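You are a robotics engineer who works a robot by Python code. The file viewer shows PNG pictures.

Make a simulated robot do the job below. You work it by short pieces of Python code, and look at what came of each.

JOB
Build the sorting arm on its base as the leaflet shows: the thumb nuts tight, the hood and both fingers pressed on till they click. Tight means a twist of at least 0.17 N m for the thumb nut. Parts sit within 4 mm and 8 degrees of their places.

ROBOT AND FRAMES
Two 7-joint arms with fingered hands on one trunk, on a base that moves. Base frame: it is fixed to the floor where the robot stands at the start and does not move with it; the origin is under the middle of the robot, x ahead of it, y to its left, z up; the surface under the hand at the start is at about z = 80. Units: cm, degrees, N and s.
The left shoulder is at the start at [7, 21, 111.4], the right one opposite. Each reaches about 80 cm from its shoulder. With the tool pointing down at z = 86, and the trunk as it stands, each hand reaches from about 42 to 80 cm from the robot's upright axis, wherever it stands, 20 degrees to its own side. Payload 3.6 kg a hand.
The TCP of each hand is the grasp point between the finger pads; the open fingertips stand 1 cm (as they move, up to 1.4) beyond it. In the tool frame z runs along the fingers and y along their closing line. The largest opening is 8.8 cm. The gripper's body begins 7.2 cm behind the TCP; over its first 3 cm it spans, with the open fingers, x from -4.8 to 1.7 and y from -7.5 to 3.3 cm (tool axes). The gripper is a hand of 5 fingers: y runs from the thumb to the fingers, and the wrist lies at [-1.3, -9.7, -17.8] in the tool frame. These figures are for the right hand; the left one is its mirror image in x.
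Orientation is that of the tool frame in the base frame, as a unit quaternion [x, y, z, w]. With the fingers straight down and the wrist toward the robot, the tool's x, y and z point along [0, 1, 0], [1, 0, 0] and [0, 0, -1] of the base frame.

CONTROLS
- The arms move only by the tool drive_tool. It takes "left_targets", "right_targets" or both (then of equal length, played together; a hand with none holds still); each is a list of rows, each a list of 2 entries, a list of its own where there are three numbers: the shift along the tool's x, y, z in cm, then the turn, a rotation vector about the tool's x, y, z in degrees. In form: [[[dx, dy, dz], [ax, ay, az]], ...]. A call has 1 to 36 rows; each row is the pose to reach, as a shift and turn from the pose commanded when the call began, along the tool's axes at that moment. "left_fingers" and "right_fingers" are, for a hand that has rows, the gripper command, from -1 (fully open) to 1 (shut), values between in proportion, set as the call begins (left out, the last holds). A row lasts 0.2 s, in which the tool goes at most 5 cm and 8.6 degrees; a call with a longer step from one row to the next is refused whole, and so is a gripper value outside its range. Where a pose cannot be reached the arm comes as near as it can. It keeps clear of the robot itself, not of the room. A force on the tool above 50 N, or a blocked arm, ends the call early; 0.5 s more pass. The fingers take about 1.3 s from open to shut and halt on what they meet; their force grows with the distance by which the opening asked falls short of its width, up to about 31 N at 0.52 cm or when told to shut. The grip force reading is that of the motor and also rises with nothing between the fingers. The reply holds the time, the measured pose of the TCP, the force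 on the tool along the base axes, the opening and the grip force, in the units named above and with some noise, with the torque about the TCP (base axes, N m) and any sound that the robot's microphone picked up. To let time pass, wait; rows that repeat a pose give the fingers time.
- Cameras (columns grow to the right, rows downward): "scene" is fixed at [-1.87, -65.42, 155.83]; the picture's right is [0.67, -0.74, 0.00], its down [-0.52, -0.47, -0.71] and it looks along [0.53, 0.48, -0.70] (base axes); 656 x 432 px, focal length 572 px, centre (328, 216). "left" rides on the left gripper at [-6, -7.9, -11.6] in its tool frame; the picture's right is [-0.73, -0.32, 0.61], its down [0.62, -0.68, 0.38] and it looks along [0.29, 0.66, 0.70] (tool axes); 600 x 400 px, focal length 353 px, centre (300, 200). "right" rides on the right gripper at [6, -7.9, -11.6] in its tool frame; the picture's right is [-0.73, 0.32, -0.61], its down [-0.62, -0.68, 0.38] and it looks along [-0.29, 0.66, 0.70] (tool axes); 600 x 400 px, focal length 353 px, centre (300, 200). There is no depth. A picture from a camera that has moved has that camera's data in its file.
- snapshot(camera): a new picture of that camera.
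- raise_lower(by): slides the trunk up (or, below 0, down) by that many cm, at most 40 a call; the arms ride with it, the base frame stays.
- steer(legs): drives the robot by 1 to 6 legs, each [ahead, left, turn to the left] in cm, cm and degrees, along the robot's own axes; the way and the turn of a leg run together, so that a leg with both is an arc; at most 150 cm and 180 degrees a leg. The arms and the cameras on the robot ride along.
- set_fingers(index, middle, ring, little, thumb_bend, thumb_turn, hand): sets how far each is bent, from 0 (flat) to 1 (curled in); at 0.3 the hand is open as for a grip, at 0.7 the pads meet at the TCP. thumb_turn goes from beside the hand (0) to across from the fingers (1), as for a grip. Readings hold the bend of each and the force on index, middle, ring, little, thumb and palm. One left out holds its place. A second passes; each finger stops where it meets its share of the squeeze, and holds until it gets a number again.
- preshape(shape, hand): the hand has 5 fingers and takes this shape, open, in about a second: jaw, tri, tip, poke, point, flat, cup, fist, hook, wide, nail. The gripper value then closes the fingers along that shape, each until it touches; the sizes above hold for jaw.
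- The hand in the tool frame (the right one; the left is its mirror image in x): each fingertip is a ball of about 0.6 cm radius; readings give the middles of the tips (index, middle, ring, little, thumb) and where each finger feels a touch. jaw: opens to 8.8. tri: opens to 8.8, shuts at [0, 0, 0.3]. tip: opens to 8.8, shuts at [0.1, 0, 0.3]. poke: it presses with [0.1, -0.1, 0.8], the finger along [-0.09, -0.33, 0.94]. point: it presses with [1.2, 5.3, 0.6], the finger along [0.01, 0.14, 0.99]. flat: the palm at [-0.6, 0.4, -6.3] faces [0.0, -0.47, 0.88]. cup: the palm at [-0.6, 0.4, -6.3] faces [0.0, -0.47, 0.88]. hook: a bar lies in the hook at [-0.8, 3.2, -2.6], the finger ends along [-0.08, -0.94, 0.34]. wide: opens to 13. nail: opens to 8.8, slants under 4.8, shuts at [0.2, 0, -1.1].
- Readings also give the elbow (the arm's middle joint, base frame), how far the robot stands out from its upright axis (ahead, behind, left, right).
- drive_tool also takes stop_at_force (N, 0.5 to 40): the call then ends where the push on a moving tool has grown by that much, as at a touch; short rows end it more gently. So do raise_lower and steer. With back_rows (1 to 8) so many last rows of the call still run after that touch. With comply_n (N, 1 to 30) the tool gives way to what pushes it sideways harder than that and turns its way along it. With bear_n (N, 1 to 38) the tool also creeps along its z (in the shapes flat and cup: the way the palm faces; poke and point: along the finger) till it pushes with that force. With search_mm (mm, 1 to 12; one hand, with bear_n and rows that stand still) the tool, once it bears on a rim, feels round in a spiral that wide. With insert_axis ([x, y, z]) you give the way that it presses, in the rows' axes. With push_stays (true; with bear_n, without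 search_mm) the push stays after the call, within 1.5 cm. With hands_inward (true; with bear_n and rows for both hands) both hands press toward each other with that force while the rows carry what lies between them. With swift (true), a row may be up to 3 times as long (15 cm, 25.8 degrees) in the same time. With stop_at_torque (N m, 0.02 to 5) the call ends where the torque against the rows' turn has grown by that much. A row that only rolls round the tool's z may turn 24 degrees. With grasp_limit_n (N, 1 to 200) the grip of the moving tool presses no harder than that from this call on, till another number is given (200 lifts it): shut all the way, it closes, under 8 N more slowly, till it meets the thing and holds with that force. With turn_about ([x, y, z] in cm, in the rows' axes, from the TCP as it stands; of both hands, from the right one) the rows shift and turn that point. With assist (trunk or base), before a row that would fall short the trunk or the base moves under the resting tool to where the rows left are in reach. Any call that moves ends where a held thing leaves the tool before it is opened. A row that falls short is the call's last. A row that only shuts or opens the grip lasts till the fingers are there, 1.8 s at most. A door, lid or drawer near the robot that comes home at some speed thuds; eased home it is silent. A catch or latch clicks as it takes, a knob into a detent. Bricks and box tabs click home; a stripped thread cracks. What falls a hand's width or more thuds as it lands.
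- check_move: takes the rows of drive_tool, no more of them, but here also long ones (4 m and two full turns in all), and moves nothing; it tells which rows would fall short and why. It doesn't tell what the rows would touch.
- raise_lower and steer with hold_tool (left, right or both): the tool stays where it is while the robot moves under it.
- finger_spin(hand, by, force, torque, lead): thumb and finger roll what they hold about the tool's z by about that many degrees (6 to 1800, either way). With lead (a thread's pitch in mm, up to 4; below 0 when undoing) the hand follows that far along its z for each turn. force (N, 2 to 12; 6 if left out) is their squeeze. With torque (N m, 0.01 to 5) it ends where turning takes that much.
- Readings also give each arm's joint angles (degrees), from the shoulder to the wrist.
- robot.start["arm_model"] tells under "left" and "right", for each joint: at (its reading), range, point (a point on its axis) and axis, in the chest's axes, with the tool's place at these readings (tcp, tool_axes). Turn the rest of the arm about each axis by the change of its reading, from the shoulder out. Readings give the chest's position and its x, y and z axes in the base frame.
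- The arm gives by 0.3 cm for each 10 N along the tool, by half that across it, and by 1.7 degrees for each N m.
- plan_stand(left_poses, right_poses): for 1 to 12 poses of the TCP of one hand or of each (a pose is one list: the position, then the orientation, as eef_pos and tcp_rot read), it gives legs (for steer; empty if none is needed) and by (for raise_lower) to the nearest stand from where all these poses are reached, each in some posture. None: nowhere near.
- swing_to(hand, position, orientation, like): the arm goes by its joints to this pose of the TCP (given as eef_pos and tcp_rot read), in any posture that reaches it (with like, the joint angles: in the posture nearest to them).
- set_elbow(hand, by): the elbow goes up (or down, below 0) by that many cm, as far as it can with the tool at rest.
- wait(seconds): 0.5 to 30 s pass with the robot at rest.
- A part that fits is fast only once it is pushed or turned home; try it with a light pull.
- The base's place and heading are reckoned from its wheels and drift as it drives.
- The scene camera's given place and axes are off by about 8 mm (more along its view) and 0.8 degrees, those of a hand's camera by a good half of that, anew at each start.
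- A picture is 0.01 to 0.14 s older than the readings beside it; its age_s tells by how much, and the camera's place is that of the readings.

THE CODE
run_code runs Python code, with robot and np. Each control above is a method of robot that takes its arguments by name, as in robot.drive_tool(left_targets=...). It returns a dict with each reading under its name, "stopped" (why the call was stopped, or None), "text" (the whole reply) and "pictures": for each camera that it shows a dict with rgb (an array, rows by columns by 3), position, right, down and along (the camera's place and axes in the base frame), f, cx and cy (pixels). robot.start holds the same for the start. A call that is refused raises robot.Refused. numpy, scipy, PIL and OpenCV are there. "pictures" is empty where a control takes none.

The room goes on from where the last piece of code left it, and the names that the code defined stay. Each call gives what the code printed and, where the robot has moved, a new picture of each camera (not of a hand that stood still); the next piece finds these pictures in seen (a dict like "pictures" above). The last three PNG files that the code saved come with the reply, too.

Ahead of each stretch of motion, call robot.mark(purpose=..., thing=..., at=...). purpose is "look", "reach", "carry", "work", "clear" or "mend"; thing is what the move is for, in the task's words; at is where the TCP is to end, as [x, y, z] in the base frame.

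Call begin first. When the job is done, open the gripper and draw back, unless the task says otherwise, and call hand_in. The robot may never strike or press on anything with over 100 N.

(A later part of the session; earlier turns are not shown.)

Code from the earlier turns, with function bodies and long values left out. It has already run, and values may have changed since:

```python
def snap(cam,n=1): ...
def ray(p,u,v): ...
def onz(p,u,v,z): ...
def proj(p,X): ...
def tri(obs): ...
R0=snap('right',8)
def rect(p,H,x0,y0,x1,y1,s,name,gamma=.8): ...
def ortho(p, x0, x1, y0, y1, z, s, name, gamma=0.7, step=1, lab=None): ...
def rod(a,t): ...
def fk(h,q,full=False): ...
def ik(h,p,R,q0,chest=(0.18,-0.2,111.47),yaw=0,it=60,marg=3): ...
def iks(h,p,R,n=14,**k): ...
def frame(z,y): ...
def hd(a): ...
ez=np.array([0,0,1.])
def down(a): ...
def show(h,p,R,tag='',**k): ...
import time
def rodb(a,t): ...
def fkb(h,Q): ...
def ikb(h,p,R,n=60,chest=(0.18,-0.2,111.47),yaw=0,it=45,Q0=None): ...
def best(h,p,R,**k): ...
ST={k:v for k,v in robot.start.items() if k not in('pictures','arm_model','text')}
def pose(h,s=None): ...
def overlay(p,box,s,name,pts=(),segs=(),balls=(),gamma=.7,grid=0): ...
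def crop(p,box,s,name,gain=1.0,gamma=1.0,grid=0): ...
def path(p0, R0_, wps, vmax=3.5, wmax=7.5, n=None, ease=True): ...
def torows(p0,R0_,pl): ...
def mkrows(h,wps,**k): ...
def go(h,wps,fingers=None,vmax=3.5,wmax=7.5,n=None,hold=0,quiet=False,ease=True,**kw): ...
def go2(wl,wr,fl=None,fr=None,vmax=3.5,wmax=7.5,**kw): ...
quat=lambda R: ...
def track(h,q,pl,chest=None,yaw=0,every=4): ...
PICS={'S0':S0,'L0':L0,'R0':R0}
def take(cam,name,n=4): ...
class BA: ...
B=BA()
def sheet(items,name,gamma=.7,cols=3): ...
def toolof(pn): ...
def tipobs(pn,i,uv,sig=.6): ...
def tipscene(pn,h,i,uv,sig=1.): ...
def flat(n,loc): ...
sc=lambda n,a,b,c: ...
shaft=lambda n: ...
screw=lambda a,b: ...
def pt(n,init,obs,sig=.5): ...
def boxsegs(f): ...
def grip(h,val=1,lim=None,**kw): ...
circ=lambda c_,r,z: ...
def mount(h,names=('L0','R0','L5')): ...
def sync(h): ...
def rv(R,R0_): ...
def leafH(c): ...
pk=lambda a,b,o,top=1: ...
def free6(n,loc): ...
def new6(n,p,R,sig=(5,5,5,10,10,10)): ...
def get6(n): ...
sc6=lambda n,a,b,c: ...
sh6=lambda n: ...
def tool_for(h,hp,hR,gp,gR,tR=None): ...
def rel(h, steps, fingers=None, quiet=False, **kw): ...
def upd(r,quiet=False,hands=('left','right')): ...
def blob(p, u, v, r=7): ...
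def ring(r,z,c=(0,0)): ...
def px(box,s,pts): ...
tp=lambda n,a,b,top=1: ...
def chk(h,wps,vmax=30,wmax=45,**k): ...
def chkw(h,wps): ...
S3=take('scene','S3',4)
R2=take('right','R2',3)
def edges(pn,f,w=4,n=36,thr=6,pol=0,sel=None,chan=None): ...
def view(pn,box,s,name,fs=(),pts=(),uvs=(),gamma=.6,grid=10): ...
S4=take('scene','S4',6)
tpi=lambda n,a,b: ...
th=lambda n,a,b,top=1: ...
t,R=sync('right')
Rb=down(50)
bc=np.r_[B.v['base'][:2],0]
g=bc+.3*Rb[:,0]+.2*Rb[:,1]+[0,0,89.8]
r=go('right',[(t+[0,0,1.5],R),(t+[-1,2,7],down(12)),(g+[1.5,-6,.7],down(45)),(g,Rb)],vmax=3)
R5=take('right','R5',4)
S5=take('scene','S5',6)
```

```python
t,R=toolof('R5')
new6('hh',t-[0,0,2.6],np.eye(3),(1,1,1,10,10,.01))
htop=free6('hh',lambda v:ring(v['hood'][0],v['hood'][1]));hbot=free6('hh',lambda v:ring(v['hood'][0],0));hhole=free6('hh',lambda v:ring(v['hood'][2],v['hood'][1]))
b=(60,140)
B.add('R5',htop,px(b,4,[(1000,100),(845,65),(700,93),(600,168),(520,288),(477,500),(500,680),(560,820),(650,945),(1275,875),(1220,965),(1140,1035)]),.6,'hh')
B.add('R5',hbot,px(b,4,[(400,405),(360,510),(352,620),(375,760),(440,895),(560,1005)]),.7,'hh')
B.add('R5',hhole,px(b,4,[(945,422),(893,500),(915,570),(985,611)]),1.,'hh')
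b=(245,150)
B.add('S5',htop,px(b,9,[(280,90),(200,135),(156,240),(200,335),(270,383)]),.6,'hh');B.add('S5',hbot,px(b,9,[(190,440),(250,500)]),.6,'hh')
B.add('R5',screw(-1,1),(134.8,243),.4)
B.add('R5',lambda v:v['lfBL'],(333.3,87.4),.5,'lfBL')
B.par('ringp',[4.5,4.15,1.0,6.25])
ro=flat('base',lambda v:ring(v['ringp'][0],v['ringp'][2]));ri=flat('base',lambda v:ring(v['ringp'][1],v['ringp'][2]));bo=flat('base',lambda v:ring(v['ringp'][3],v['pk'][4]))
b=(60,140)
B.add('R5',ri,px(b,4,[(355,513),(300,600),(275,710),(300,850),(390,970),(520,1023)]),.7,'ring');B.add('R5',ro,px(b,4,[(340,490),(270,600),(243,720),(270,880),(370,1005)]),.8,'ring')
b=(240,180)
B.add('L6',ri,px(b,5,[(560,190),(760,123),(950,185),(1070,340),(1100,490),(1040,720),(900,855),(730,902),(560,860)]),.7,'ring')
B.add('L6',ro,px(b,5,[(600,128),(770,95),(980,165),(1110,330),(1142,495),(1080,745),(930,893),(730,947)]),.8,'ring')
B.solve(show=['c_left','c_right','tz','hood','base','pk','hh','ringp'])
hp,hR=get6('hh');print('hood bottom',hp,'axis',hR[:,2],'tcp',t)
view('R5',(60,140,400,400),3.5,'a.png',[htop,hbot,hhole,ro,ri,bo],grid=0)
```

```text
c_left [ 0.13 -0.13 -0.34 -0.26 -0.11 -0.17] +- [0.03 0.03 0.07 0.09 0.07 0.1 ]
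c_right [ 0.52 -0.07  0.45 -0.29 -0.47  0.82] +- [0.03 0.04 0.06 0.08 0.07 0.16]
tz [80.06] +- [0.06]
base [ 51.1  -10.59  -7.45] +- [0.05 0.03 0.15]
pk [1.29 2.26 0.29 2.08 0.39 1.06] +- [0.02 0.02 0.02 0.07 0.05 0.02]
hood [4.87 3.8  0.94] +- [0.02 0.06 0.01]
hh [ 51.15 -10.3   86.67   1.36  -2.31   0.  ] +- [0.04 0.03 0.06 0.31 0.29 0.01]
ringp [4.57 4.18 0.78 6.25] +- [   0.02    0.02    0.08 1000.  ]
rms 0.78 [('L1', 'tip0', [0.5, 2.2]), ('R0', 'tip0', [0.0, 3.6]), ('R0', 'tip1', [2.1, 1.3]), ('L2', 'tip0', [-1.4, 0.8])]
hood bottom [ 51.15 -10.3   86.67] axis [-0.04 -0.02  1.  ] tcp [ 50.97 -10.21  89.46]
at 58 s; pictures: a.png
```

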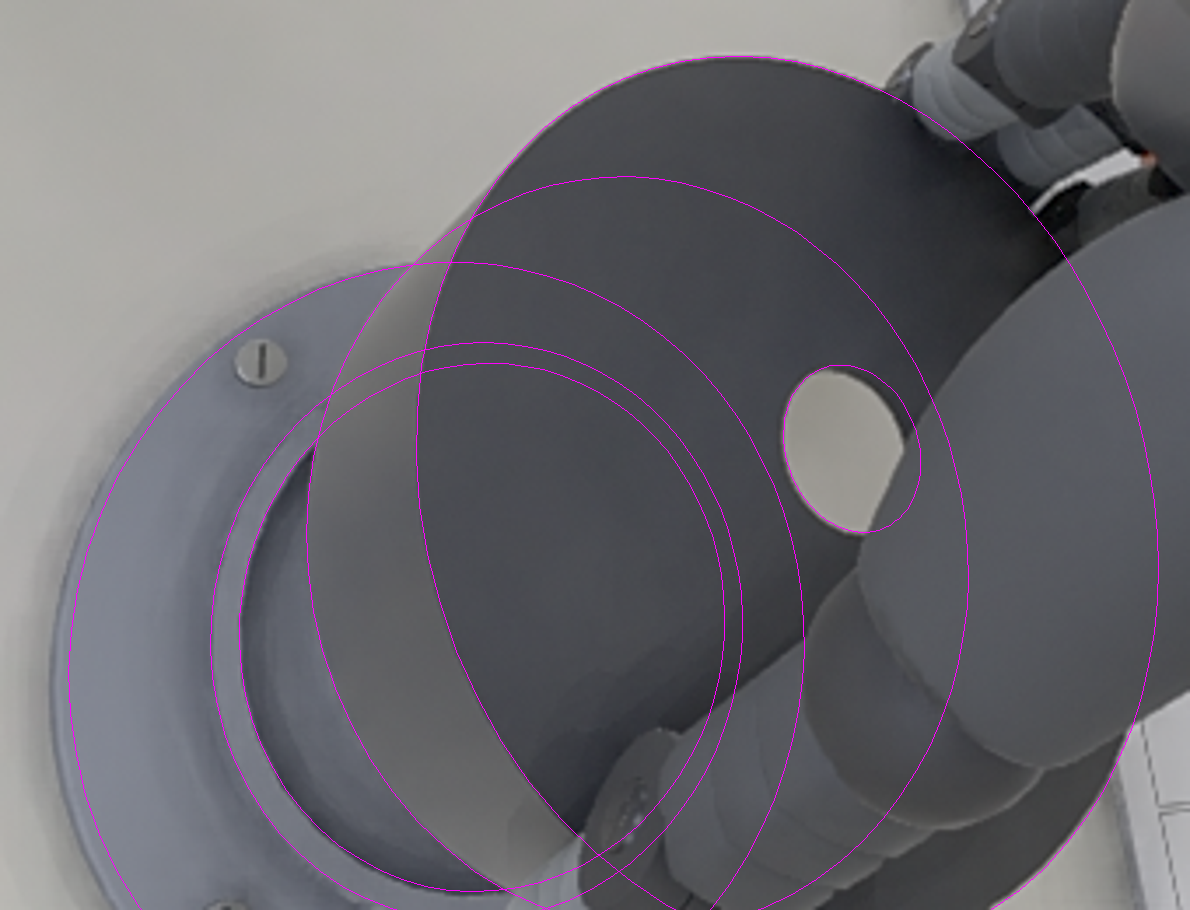

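```python
class Rec(dict):
    def __init__(s,d): super().__init__(d); s.used=set()
    def __getitem__(s,k): s.used.add(k); return super().__getitem__(k)
def _cam(s,pn,v=None):
    v=v if v is not None else s.v; p=PICS[pn]; c=v['c_'+p['cam']]
    if 'Rc' not in p:
        u_,_,vt=np.linalg.svd(np.stack([p['right'],p['down'],p['along']],1)); p['Rc']=u_@vt
    Rc=p['Rc']; o=np.array(p['position'])+Rc@c[:3]; Rc=Rc@rvm(c[3:6])
    if p['cam']!='scene':
        Rs,ts=s.fix(pn,v); o=Rs@o+ts; Rc=Rs@Rc
    return dict(p,position=o,right=Rc[:,0],down=Rc[:,1],along=Rc[:,2])
def rvm(w):
    a=np.radians(np.linalg.norm(w)); return rod(w,a) if a>1e-12 else np.eye(3)
def _fix(s,pn,v=None):
    v=v if v is not None else s.v; p=PICS[pn]; R=np.eye(3);t=np.zeros(3)
    if 'p_'+pn in v:
        d=v['p_'+pn];R=rvm(d[3:]);o=np.array(p['position']);t=o-R@o+d[:3]
    Rs,ts=s.stand(p['stand'],v); return Rs@R,Rs@t+ts
def _stand(s,k,v=None):
    v=v if v is not None else s.v
    if not k: return np.eye(3),np.zeros(3)
    d=v['stand%d'%k]; Rs=rod([0,0,1],np.radians(d[2])); c=np.array([50.,-10,0])
    return Rs,c-Rs@c+[d[0],d[1],0]
def _res(s,v,obs):
    cams={};out=[]
    for pn,f,uv,sig,tag in obs:
        if pn is None: out.append(np.ravel((f(v)-uv)/sig)); continue
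        if pn not in cams: cams[pn]=s.cam(pn,v)
        q=proj(cams[pn],f(v))
        if q.ndim==2:
            a=q[:-1];d=q[1:]-a;uv2=uv.reshape(-1,2)
            t=np.clip(((uv2[:,None]-a)*d).sum(-1)/((d*d).sum(-1)+1e-12),0,1)
            e=uv2[:,None]-(a+t[...,None]*d);i=np.linalg.norm(e,axis=-1).argmin(1);ee=e[np.arange(len(uv2)),i]
            out.append((d[i,0]*ee[:,1]-d[i,1]*ee[:,0])/np.linalg.norm(d[i],axis=1)/sig)
        else: out.append((q-uv)/sig)
    return out
def _solve(s,show=True,thr=3.,it=8,fixed=()):
    for o in s.obs:
        if o[0] and PICS[o[0]]['cam']!='scene' and 'p_'+o[0] not in s.v: s.par('p_'+o[0],np.zeros(6),np.array([.06,.06,.06,.1,.1,.1]))
    dep={}
    for k,o in enumerate(s.obs):
        r=Rec(s.v);s.res(r,[o])
        for n in r.used: dep.setdefault(n,[]).append(k)
    names=[n for n in s.v if n in dep and n not in fixed];off={};N=0
    for n in names: off[n]=N;N+=len(s.v[n])
    for k in range(it):
        rr=s.res(s.v,s.obs);st=np.r_[0,np.cumsum([len(r) for r in rr])];r0=np.concatenate(rr);J=np.zeros((len(r0),N))
        for n in names:
            ob=[s.obs[k] for k in dep[n]];idx=np.concatenate([np.arange(st[k],st[k+1]) for k in dep[n]])
            for j in range(len(s.v[n])):
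                v=dict(s.v);x=s.v[n].copy();x[j]+=1e-3;v[n]=x
                J[idx,off[n]+j]=(np.concatenate(s.res(v,ob))-r0[idx])/1e-3
        w=1/np.sqrt(1+(r0/2)**2)
        x0=np.concatenate([s.v[n]-s.pr[n][0] for n in names]);pw=1/np.concatenate([s.pr[n][1] for n in names])**2
        A=J.T@(J*w[:,None])+np.diag(pw);dx=-np.linalg.solve(A+1e-3*np.eye(N),J.T@(w*r0)+pw*x0)
        dx*=min(1,5/np.abs(dx).max())
        for n in names: s.v[n]=s.v[n]+dx[off[n]:off[n]+len(s.v[n])]
        if np.abs(dx).max()<.01: break
    s.C=np.linalg.inv(A);s.off=off;sd=np.sqrt(np.diag(s.C))
    for n in (names if show is True else show):
        if n in off: print(n,s.v[n],'+-',sd[off[n]:off[n]+len(s.v[n])])
    rr=s.res(s.v,s.obs); print('rms',np.sqrt(np.mean(np.concatenate(rr)**2)).round(2),[(o[0],o[4],(e*o[3]).round(1).tolist()) for o,e in zip(s.obs,rr) if np.abs(e).max()>thr])
def _sd(s,f):
    f0=np.ravel(f(s.v));r=Rec(s.v);f(r);G=np.zeros((len(f0),len(s.C)))
    for n in r.used:
        if n in s.off:
            for j in range(len(s.v[n])):
                v=dict(s.v);x=s.v[n].copy();x[j]+=1e-3;v[n]=x;G[:,s.off[n]+j]=(np.ravel(f(v))-f0)/1e-3
    return f0,np.sqrt(np.diag(G@s.C@G.T))
BA.cam=_cam;BA.fix=_fix;BA.stand=_stand;BA.res=_res;BA.solve=_solve;BA.est=_sd
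def toolw(pn,v=None):
    p=PICS[pn]
    if 'tool' not in p: p['tool']=toolof(pn)
    t,R=p['tool'];Rs,ts=B.fix(pn,v);return Rs@t+ts,Rs@R
def intool(pn,loc): 
    def f(v):
        t,R=toolw(pn,v);return np.array(loc(v) if callable(loc) else loc)@R.T+t
    return f
old=[o for o in B.obs if o[4].startswith('tip')];B.obs=[o for o in B.obs if not o[4].startswith('tip')]
def tipobs(pn,i,uv,sig=.8): B.add(pn,intool(pn,PICS[pn]['st'][PICS[pn]['cam']+'_fingertips'][i]),uv,sig,'tip%d'%i)
for o in old: tipobs(o[0],int(o[4][3]),o[2])
t0=time.time();B.solve(show=['c_left','c_right','c_scene','tz','hood','base','pk','hh','ringp','p_R5']);print(time.time()-t0)
print(B.est(lambda v:v['hh'][:2]-v['base'][:2]))
```

```text
c_left [ 0.06 -0.01 -0.39 -0.01  0.08 -0.2 ] +- [0.06 0.05 0.08 0.15 0.16 0.13]
c_right [ 0.45  0.07  0.35 -0.14 -0.17  0.37] +- [0.06 0.06 0.08 0.16 0.15 0.15]
c_scene [ 0.13  0.53  1.55  0.08  0.36 -0.02] +- [0.17 0.16 0.18 0.1  0.1  0.1 ]
tz [80.03] +- [0.08]
hood [4.89 3.81 0.95] +- [0.02 0.06 0.01]
base [ 51.1  -10.67  -7.58] +- [0.05 0.04 0.17]
pk [1.3  2.26 0.29 2.1  0.4  1.05] +- [0.02 0.02 0.02 0.07 0.05 0.02]
hh [ 51.15 -10.33  86.65   1.32  -2.65  -0.  ] +- [0.06 0.04 0.09 0.34 0.31 0.01]
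ringp [4.58 4.19 0.83 6.25] +- [   0.02    0.02    0.08 1000.  ]
p_R5 [-0.03  0.09  0.    0.08  0.06  0.03] +- [0.05 0.05 0.05 0.09 0.09 0.09]
rms 0.51 []
0.8615868091583252
(array([0.05, 0.34]), array([0.04, 0.03]))
at 58 s; pictures: none, as the robot has not moved
```

```python
def use(pn):
    h=PICS[pn]['cam'];t,R=toolw(pn);ST[h+'_eef_pos']=t.tolist();ST[h+'_tcp_rot']=quat(R);return t,R
def upright(hR,axis=ez):
    w=np.cross(hR[:,2],axis);return rod(w,np.arcsin(np.linalg.norm(w)))@hR
use('R5');hp,hR=get6('hh');bc=np.r_[B.v['base'][:2],0]
p1,R1_=tool_for('right',hp,hR,bc+[0,0,81.4],upright(hR));print(p1)
HIN=(toolw('R5')[1].T@(hp-toolw('R5')[0]),toolw('R5')[1].T@hR)
go('right',[(p1+[0,0,4],R1_),(p1,R1_)],vmax=1.0,hold=1,stop_at_force=5)
R6=take('right','R6',4);t,R=toolw('R6');print(t-p1,rv(R,R1_))
new6('hh2',t+R@HIN[0],R@HIN[1],(.1,.1,.1,1,1,.01))
htop=free6('hh2',lambda v:ring(v['hood'][0],v['hood'][1]));hbot=free6('hh2',lambda v:ring(v['hood'][0],0))
view('R6',(90,140,400,400),4,'a.png',[htop,hbot,ro],pts=[screw(-1,1),screw(-1,-1)])
```

```text
[ 51.01 -10.38  84.21]
t 61.0 [] 
  right [51.06, -10.13, 84.2] F [-0.5, -0.6, -1.5] T [0.01, -0.01, 0.0] w 8.98 ff [16.0, 11.9, 2.5, 0.0, 27.3, 0.0] q [30, 31, -46, 91, 50, -59, -12]
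[ 0.03  0.12 -0.05] [-0.42  0.26  0.04]
at 61 s; pictures: scene, right, a.png
```

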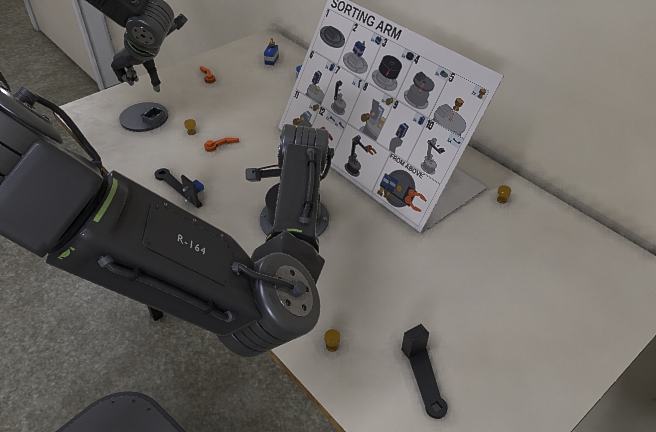

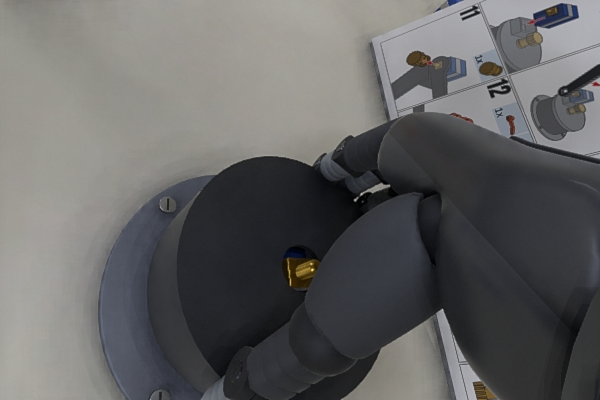

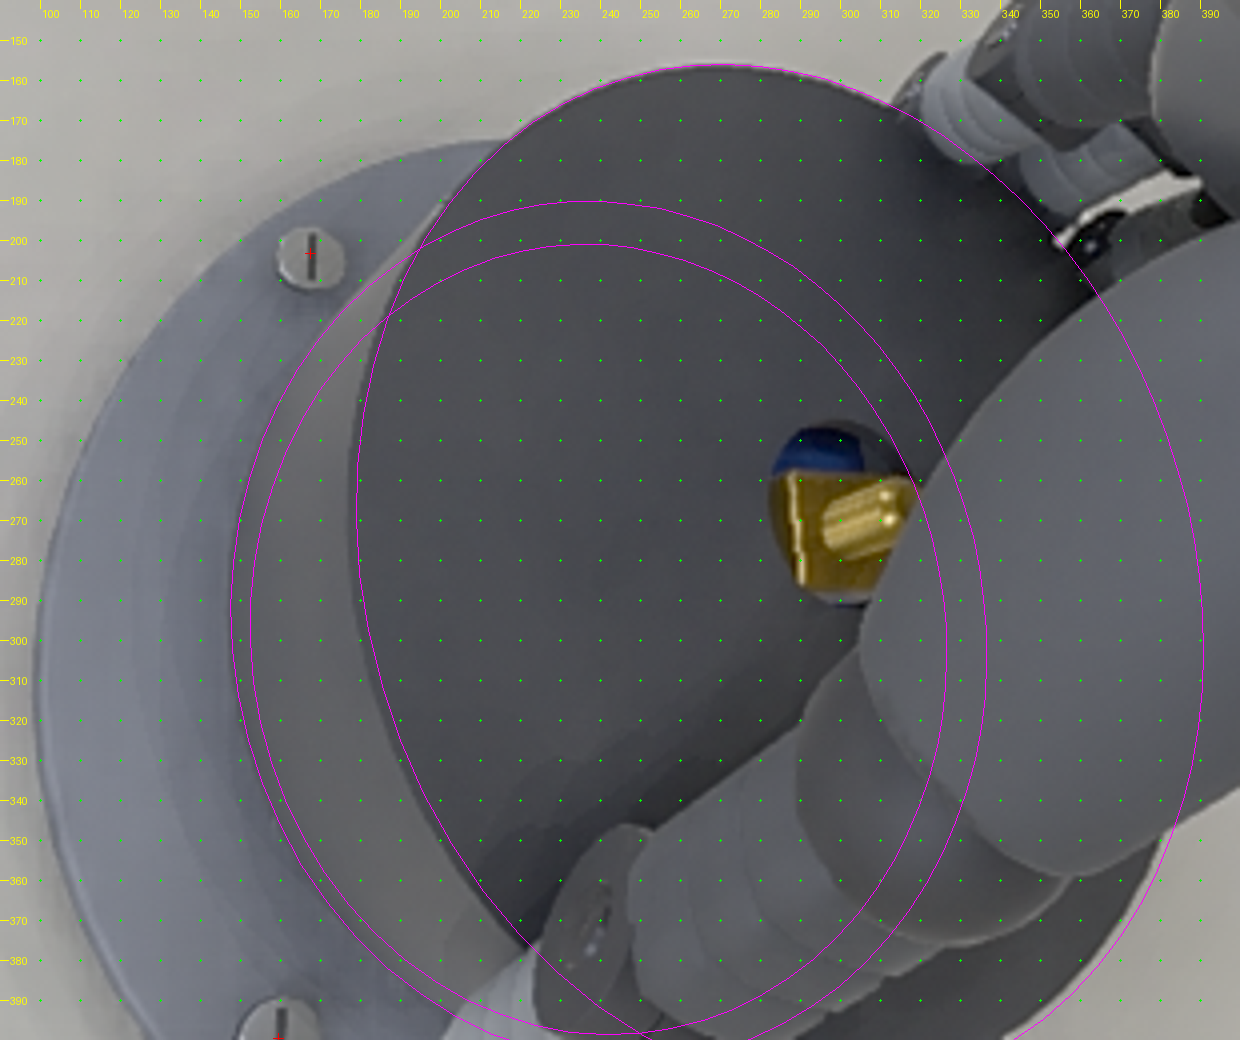

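```python
b=(90,140)
B.add('R6',screw(-1,1),px(b,4,[(312,256)])[0],.4)
e_=edges('R6',htop,w=4,thr=6,n=40,sel=lambda a:(a[0]<305 and a[1]<372 and not(185<a[1]<235)));B.add('R6',htop,e_,1.,'hh2')
B.add('R6',htop,px(b,4,[(1145,875),(1090,965)]),.8,'hh2')
B.add('R6',hbot,px(b,4,[(270,430),(236,540),(228,620),(250,760),(310,885),(420,995)]),.8,'hh2')
B.par('bR',6.38);bo=flat('base',lambda v:ring(v['bR'][0],v['pk'][4]))
B.add('R6',bo,px(b,4,[(480,140),(300,200),(150,345)]),.8,'bo')
B.add('L6',bo,edges('L6',bo,w=4,thr=8,n=30,sel=lambda a:a[1]<240 and a[0]>335),.8,'bo')
B.add('L0',bo,edges('L0',bo,w=4,thr=8,n=30,sel=lambda a:a[1]<300),.8,'bo')
B.par('sq',[.52,1.15])
sq=lambda a,b_:flat('base',lambda v:[a*v['sq'][0],b_*v['sq'][0],v['pk'][4]+v['servo'][2]+v['sq'][1]])
B.add('R6',sq(-1,1),px(b,4,[(787,469)])[0],1.,'sq');B.add('R6',sq(-1,-1),px(b,4,[(798,590)])[0],1.,'sq')
sqs=lambda n,a,b_:flat(n,lambda v:[v['servo'][3]+a*v['sq'][0],b_*v['sq'][0],v['servo'][2]+v['sq'][1]])
for k,uv in {(1,1):(385.6,282.2),(1,-1):(395.4,300.2),(-1,-1):(380,309)}.items(): B.add('L1',sqs('s1',*k),uv,.8,'sq')
for k,uv in {(1,1):(384.3,257.8),(1,-1):(395.5,276.5),(-1,-1):(378,288)}.items(): B.add('L3',sqs('s1b',*k),uv,.8,'sq')
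B.solve(show=['c_right','hood','base','hh2','sq','bR','p_R6'])
print(B.est(lambda v:v['hh2'][:2]-v['base'][:2]));hp,hR=get6('hh2');print(hR[:,2])
```

```text
c_right [ 0.46  0.07  0.31 -0.15 -0.19  0.39] +- [0.05 0.05 0.07 0.15 0.14 0.15]
hood [4.9  3.82 0.95] +- [0.02 0.05 0.01]
base [ 51.08 -10.69  -7.58] +- [0.05 0.04 0.16]
hh2 [ 51.08 -10.56  81.32   0.2   -0.51   0.  ] +- [0.05 0.04 0.07 0.46 0.32 0.01]
sq [0.58 1.18] +- [0.01 0.04]
bR [6.37] +- [0.02]
p_R6 [-0.01  0.    0.04  0.02  0.01  0.  ] +- [0.04 0.04 0.05 0.09 0.09 0.1 ]
rms 0.52 []
(array([0.  , 0.13]), array([0.04, 0.03]))
[-0.  0.  1.]
at 61 s; pictures: none, as the robot has not moved
```

```python
robot.mark(purpose='work',thing='hood',at=[51.0,-10.4,83.3])
d=np.array([0,-.13,0])
r=rel('right',[d,d]+[d-ez*z for z in np.arange(.15,1.4,.15)],stop_at_force=7)
print(r['right_touch'])
R7=take('right','R7',3);t,R=toolw('R7');print(t,t-toolw('R6')[0])
view('R7',(90,140,400,400),4,'a.png',[flat('base',lambda v:ring(v['hood'][0],v['pk'][4])),flat('base',lambda v:ring(v['hood'][0],v['pk'][4]+v['hood'][1]))],pts=[screw(-1,1),screw(-1,-1)])
```

```text
t 63.4 ['heard: snap'] 
  right [51.02, -10.34, 83.26] F [0.2, 0.4, 5.3] T [-0.12, 0.07, 0.01] w 9.04 ff [16.9, 11.9, 2.6, 0.1, 30.5, 0.0] q [30, 30, -46, 90, 50, -58, -14]
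[[0.54, 4.49, -1.22], [-0.93, 4.55, 0.36], [-2.09, 4.28, 0.17], None, [0.22, -5.01, -0.76]]
[ 50.97 -10.49  83.23] [-0.05 -0.24 -0.96]
at 63 s; pictures: scene, right, a.png
```

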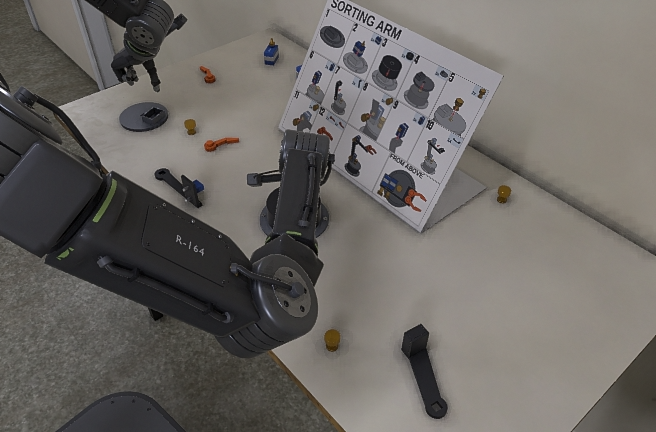

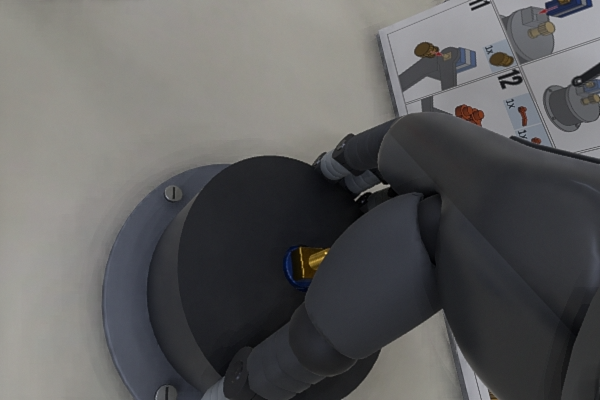

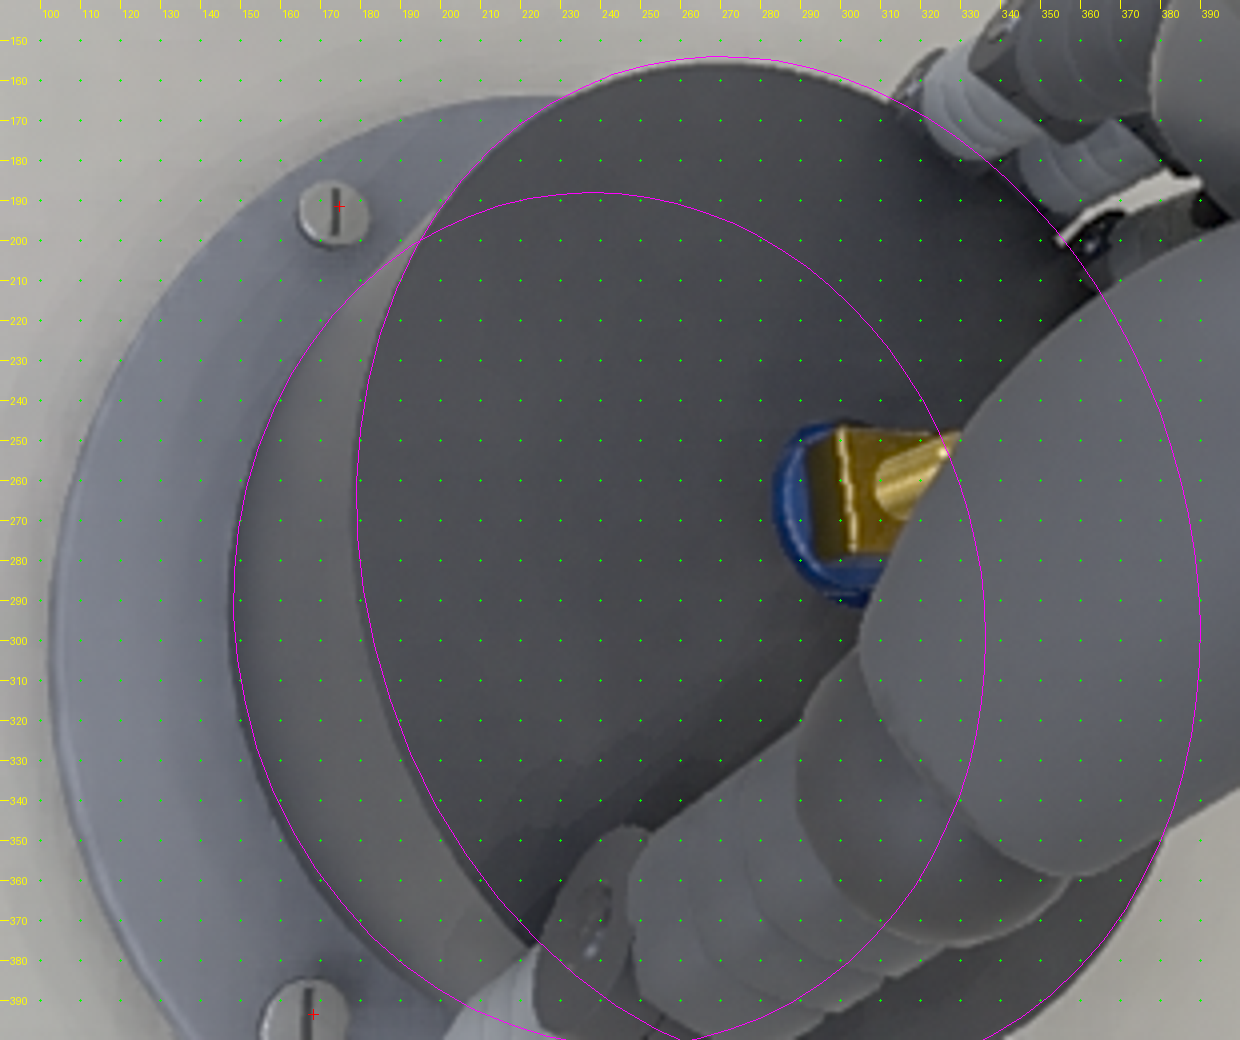

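```python
r=rel('right',[[0,0,.3],[0,0,.58],[0,0,.58],[0,0,.58],[0,0,.58]])
print(sync('right')[0])
```

```text
t 64.5 [] 
  right [51.07, -10.5, 83.34] F [-0.09, 1.7, -4.03] T [-0.19, 0.2, -0.02] w 9.04 ff [15.8, 11.4, 2.3, 0.0, 26.3, 0.0] q [30, 31, -46, 90, 50, -58, -14]
[ 51.08 -10.41  83.43]
at 65 s; pictures: scene
```

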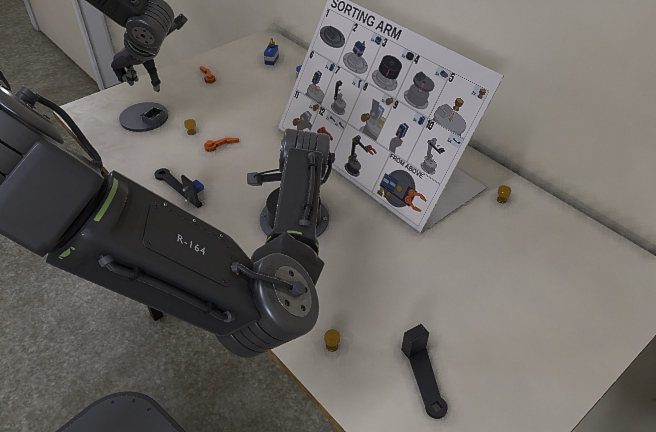

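```python
sheet([(R2,(274,72),24,12),(S4,(504,194),14,20),(S3,(333,340),14,20),(S4,(191,127),14,20)],'a.png',cols=2,gamma=.7)
crop(S3,(392,315,462,428),10,'b.png',gamma=.45,grid=10)
crop(R0,(118,270,208,400),9,'c.png',gamma=.45,grid=10)
```

```text
at 65 s; pictures: a.png, b.png, c.png
```

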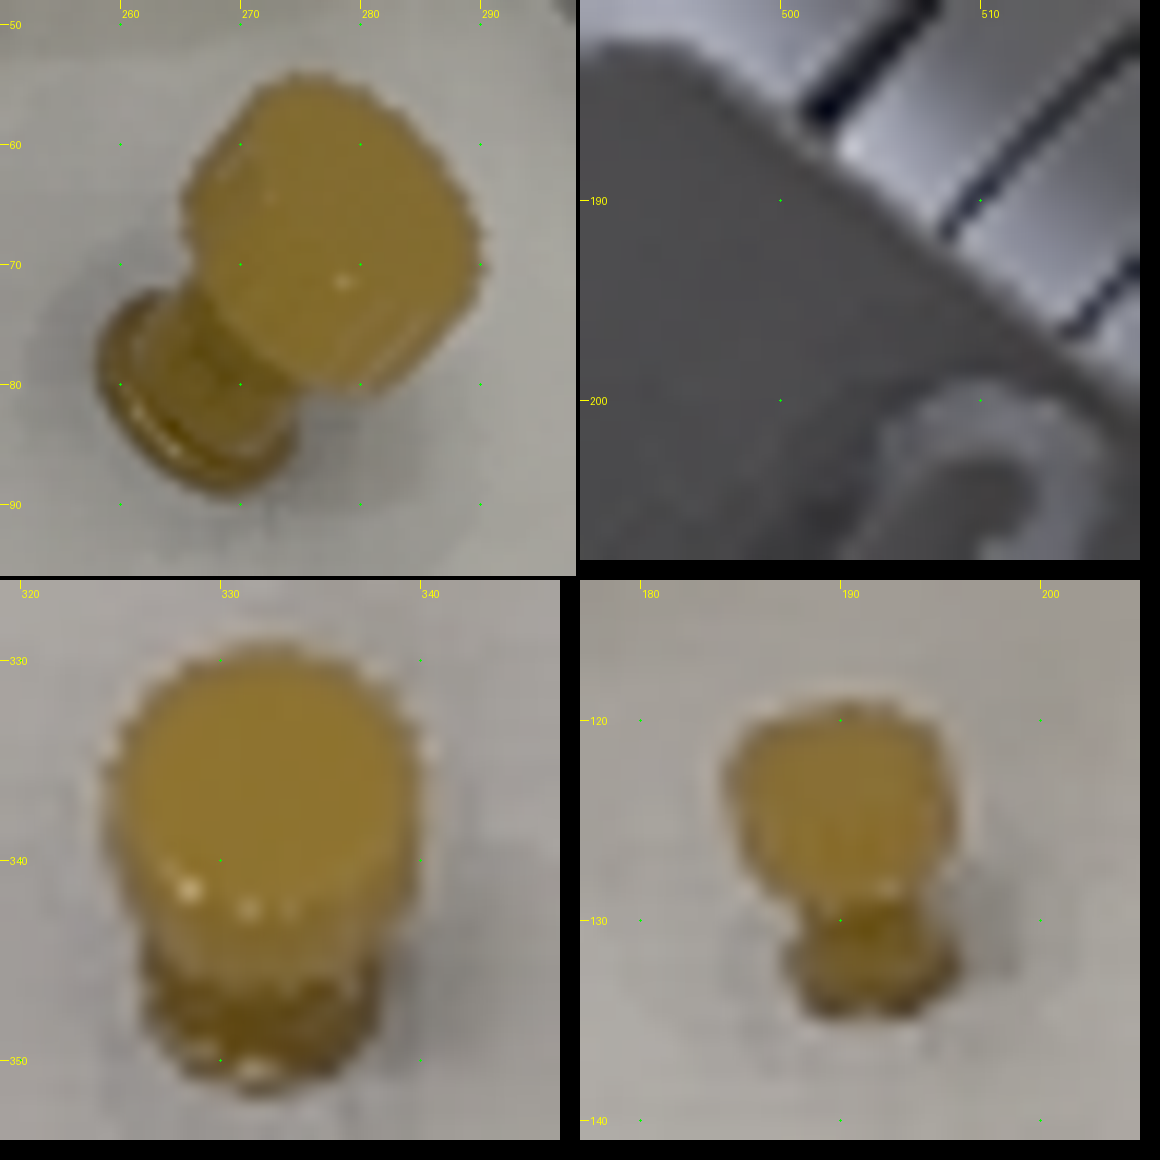

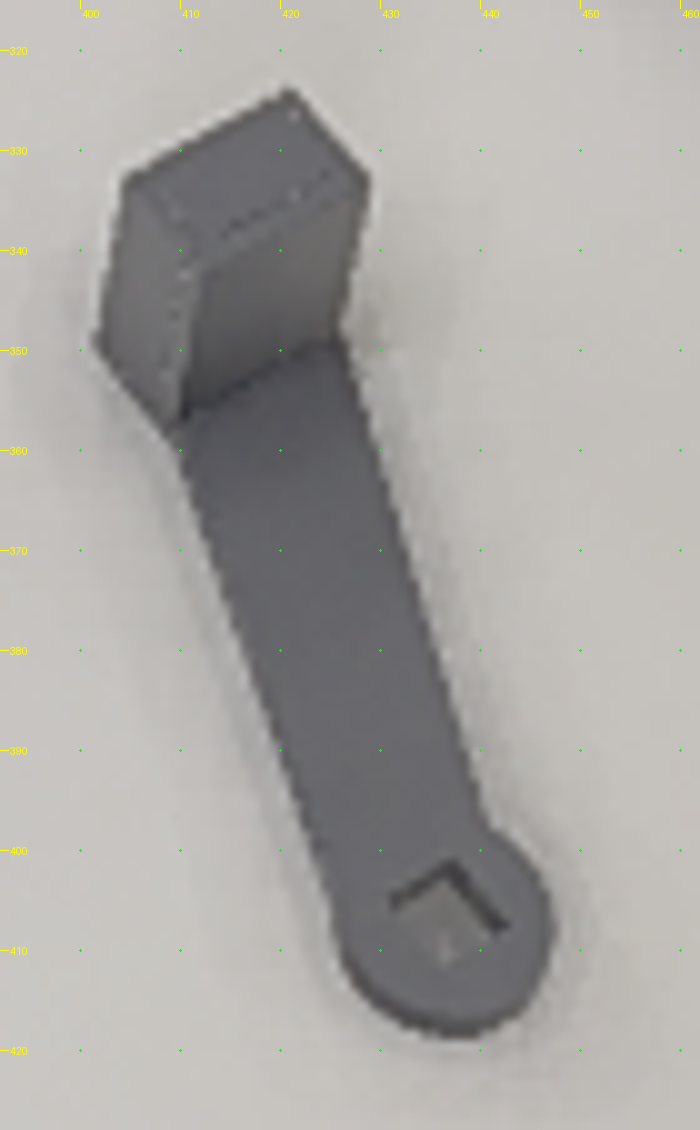

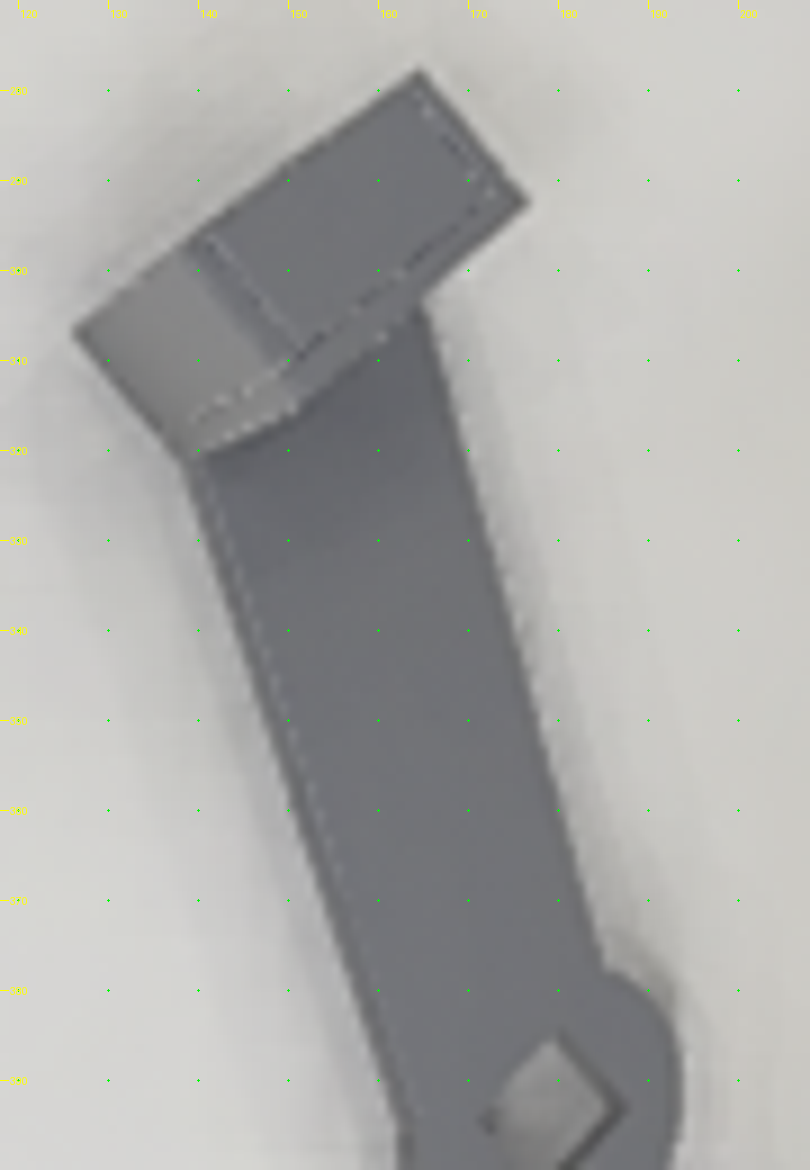

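```python
# upper arm frame: origin hole centre on the flat face, x = pocket opening, z = pocket side
B.par('ua',[9.3,11.1,-3.2,1.55,4.6,.5,1.5,.6,1.2]) # x0,x1,yc,half w,height,thick,hub R,hole half,bar half
B.par('u',[37,-52,73])
def uaB(v,i,j,k): a=v['ua'];return [a[i],a[2]+j*a[3],[0,a[5],a[4]][k]]
def uaH(v,i,j,k=1): a=v['ua'];return [i*a[7],j*a[7],a[5]*k]
def uaR(v,k=1): a=v['ua'];return ring(a[6],a[5]*k)
B.par('uab',[-18.])
def uaE(v,j,k): 
    a=v['ua'];d=hd(v['uab'][0]);n=hd(v['uab'][0]+90);return np.array([d*1+n*j*a[8]+[0,0,a[5]*k],d*9.5+n*j*a[8]+[0,0,a[5]*k]])
b=(392,315)
for k,uv in {(1,-1,2):(292,86),(1,1,2):(123,176),(0,-1,2):(373,178),(0,1,2):(200,272),(1,1,0):(92,343),(0,1,0):(175,438)}.items(): B.add('S3',flat('u',lambda v,k=k:uaB(v,*k)),px(b,10,[uv])[0],.6,'ua')
for k,uv in {(1,-1):(453,857),(1,1):(387,900),(-1,-1):(510,928)}.items(): B.add('S3',flat('u',lambda v,k=k:uaH(v,*k)),px(b,10,[uv])[0],.7,'ua')
B.add('S3',flat('u',uaR),px(b,10,[(500,832),(548,885),(556,935),(450,1020),(370,985)]),.7,'ua');B.add('S3',flat('u',lambda v:uaR(v,0)),px(b,10,[(455,1039),(370,1005)]),.7,'ua')
B.add('S3',flat('u',lambda v:uaE(v,-1,1)),px(b,10,[(352,365),(485,815)]),.6,'ua');B.add('S3',flat('u',lambda v:uaE(v,1,0)),px(b,10,[(182,470),(330,920)]),.6,'ua')
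b=(118,270)
for k,uv in {(1,-1,2):(419,67),(1,1,2):(190,240),(0,-1,2):(532,202),(0,1,2):(300,408),(1,1,0):(71,332),(0,1,0):(195,480)}.items(): B.add('R0',flat('u',lambda v,k=k:uaB(v,*k)),px(b,9,[uv])[0],.8,'ua')
for k,uv in {(1,-1):(560,1025),(1,1):(475,1118),(-1,-1):(630,1108)}.items(): B.add('R0',flat('u',lambda v,k=k:uaH(v,*k)),px(b,9,[uv])[0],.8,'ua')
B.add('R0',flat('u',uaR),px(b,9,[(620,970),(672,1020),(685,1090)]),.7,'ua')
B.add('R0',flat('u',lambda v:uaE(v,-1,1)),px(b,9,[(432,325),(598,945)]),.6,'ua');B.add('R0',flat('u',lambda v:uaE(v,1,0)),px(b,9,[(195,505),(392,1110)]),.6,'ua')
B.par('nut',[1.1,3.1,1.9,.9,.3]) # knob R, top, knob bottom, flange R, flange h
def nutc(v,i): a=v['nut'];return [ring(a[0],a[1]),ring(a[0],a[2]),ring(a[3],0),ring(a[3],a[4])][i]
for n,p in dict(n1=[34.8,-34.5,0],n2=[80.5,-36.8,0],n3=[55,24,0]).items(): B.par(n,p,np.array([5,5,.001]))
nf=lambda n,i:flat(n,lambda v:nutc(v,i))
B.add('R2',nf('n2',0),px((250,48),12,[(300,73),(380,95),(450,170),(488,260)]),.6,'nut');B.add('R2',nf('n2',1),px((250,48),12,[(180,215),(350,398),(270,360)]),.8,'nut');B.add('R2',nf('n2',2),px((250,48),12,[(95,370),(150,465),(225,498),(280,475)]),.6,'nut')
B.add('S3',nf('n1',0),px((319,326),20,[(100,195),(150,100),(265,60),(380,105),(425,190),(260,320)]),.5,'nut');B.add('S3',nf('n1',2),px((319,326),20,[(138,440),(190,495),(262,517),(335,495),(383,420)]),.5,'nut')
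B.add('S4',nf('n3',0),px((177,113),20,[(142,195),(180,140),(280,118),(360,150)]),.5,'nut');B.add('S4',nf('n3',2),px((177,113),20,[(205,395),(280,442),(350,425),(385,380)]),.5,'nut')
B.obs=[o for o in B.obs if o[4]!='nutFtop']
for pn,uv in {'R0':(255,76.5),'S1':(504.5,189.7)}.items(): B.add(pn,flat('n2',lambda v:[0,0,v['nut'][1]]),uv,1,'nut')
B.solve(show=['c_right','c_scene','tz','ua','uab','u','nut','n1','n2','n3'])
```

```text
c_right [ 0.47  0.07  0.33 -0.15 -0.22  0.36] +- [0.05 0.05 0.07 0.14 0.14 0.13]
c_scene [ 0.07  0.55  1.52  0.1   0.39 -0.01] +- [0.15 0.15 0.16 0.09 0.09 0.09]
tz [80.03] +- [0.07]
ua [ 8.1  10.07 -3.03  1.53  4.51  0.61  1.54  0.61  1.35] +- [0.06 0.06 0.14 0.03 0.1  0.11 0.03 0.03 0.04]
uab [-20.31] +- [0.83]
u [ 37.21 -51.25  72.57] +- [0.08 0.07 0.79]
nut [1.17 2.73 1.72 0.97 0.3 ] +- [   0.03    0.06    0.09    0.04 1000.  ]
n1 [ 35.18 -33.91  -0.  ] +- [0.07 0.06 0.  ]
n2 [ 81.27 -36.83   0.  ] +- [0.17 0.1  0.  ]
n3 [55.41 24.62 -0.  ] +- [0.11 0.12 0.  ]
rms 0.61 [('S3', 'ua', [0.6, -2.1]), ('R0', 'ua', [0.8, -3.2])]
at 65 s; pictures: none, as the robot has not moved
```

```python
robot.mark(purpose='clear',thing='hood',at=[50.5,-12,90])
rel('right',[[0,0,-.2]]*3+[[0,0,.5],[0,0,2],[0,0,4.5]],fingers=-.9,quiet=True)
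sync('right');sync('left')
o=B.v['tt'];pc=flat('tt',lambda v:[v['turn'][3],0,1.85])(B.v)
Rp=rod(hd(o[2]+180),np.radians(-8))@down(o[2]+180)
robot.mark(purpose='reach',thing='turntable',at=pc.tolist())
n1=np.r_[B.v['n1'][:2],0]
go2([(pc+[0,0,4],Rp),(pc+[0,0,.1],Rp)],[([48,-16,92],down(50)),(n1+[0,0,89],down(45))],fr=-.3,vmax=3)
L12=take('left','L12',2);R8=take('right','R8',3);print(sync('left')[0],pc,sync('right')[0])
tt_segs=[flat('tt',lambda v:ring(v['turn'][0],v['turn'][1])),[tp('tt',a,b)(B.v) for a,b in((1,1),(1,-1),(-1,-1),(-1,1),(1,1))]]
view('L12',(200,150,440,370),4,'a.png',tt_segs,grid=0)
```

```text
t 69.7 [] 
  left [52.55, 33.57, 81.95] F [-0.1, 0.2, 0.0] T [0.02, 0.01, -0.04] w 5.02 ff [0.0, 0.1, 0.1, 0.0, 0.1, 0.0] q [83, 29, -136, 73, 73, -72, 164]
  right [35.15, -34.03, 89.18] F [0.4, 0.2, -0.4] T [0.0, 0.02, -0.01] w 8.09 ff [0.0, 0.0, 0.0, 0.0, 0.0, 0.0] q [-14, 94, -30, 118, 95, -14, -32]
[52.5  33.75 82.02] [52.53 33.91 81.88] [ 35.18 -34.13  89.14]
at 70 s; pictures: scene, right, left, a.png
```

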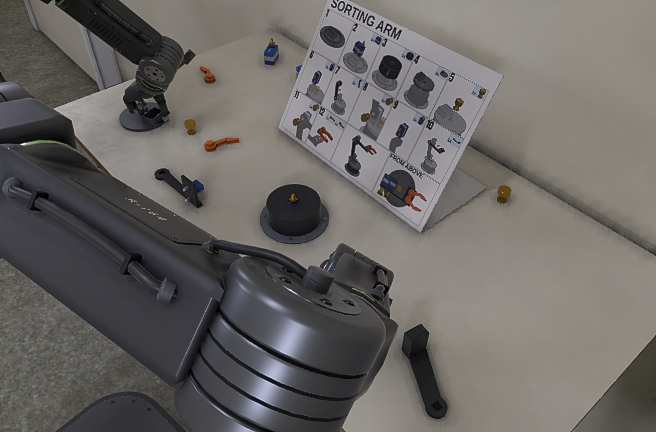

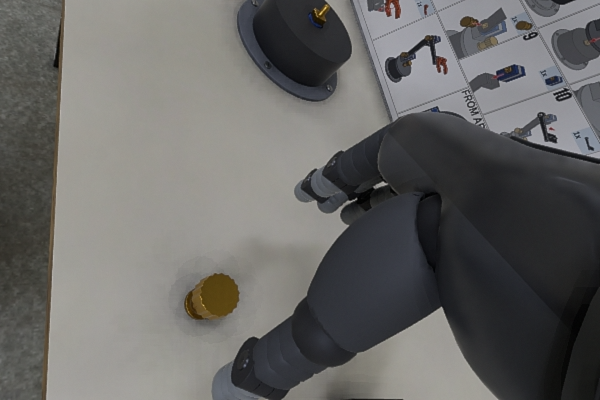

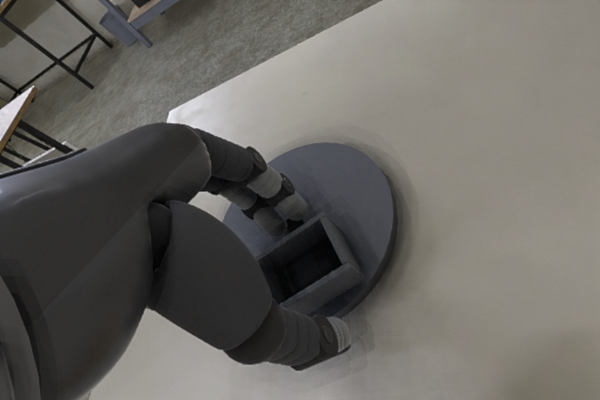

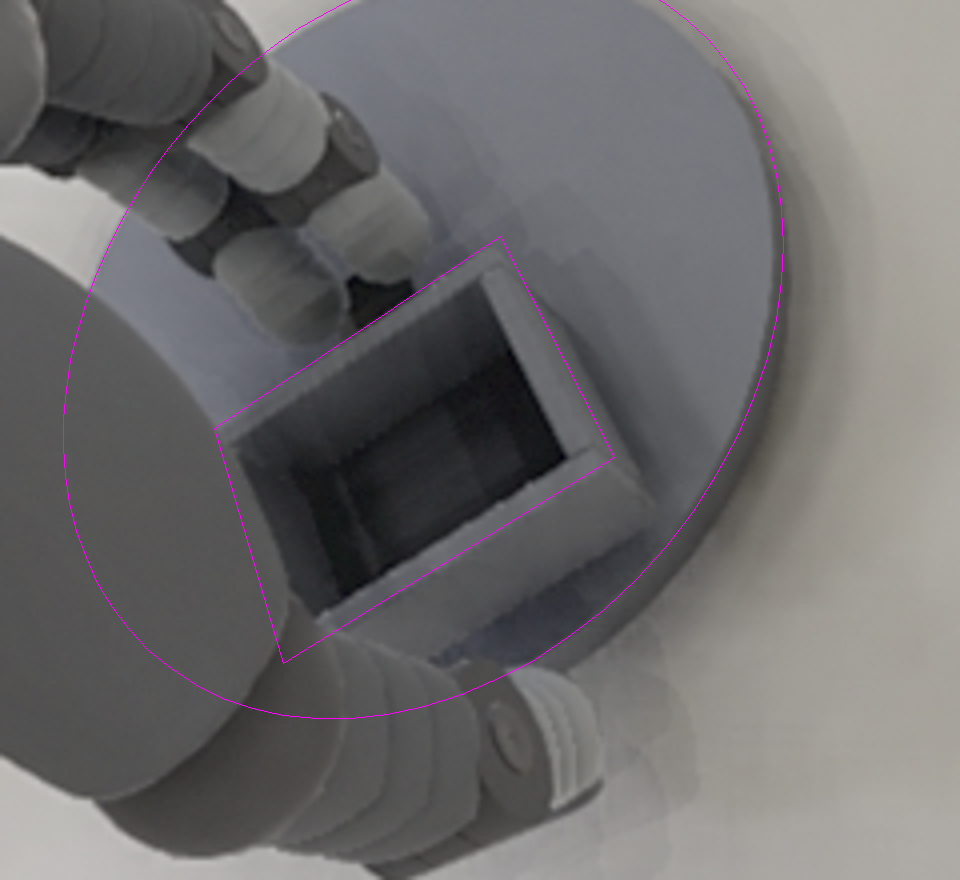

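```python
r=rel('left',[[0,.18,-.2]]*5,fingers=1,grasp_limit_n=22)
print(r['left_fingertips'],r['left_touch'])
L13=take('left','L13',3)
crop(L13,(200,130,420,370),5,'a.png',gamma=.5,grid=10)
```

```text
t 71.2 [] 
  left [52.63, 33.73, 81.87] F [-0.07, 0.13, 0.67] T [-0.02, -0.04, 0.01] w 2.71 ff [5.6, 4.5, 0.1, 0.1, 10.3, 0.0] q [83, 29, -136, 72, 73, -72, 164]
[[-0.64, 1.79, 0.28], [0.64, 1.77, 0.33], [2.16, -0.63, -4.73], [3.07, -0.7, -5.31], [0.1, -2.06, 0.24]] [[-0.72, 1.38, 0.27], [0.78, 1.39, 0.26], None, None, [0.02, -1.68, 0.28]]
at 71 s; pictures: scene, left, a.png
```

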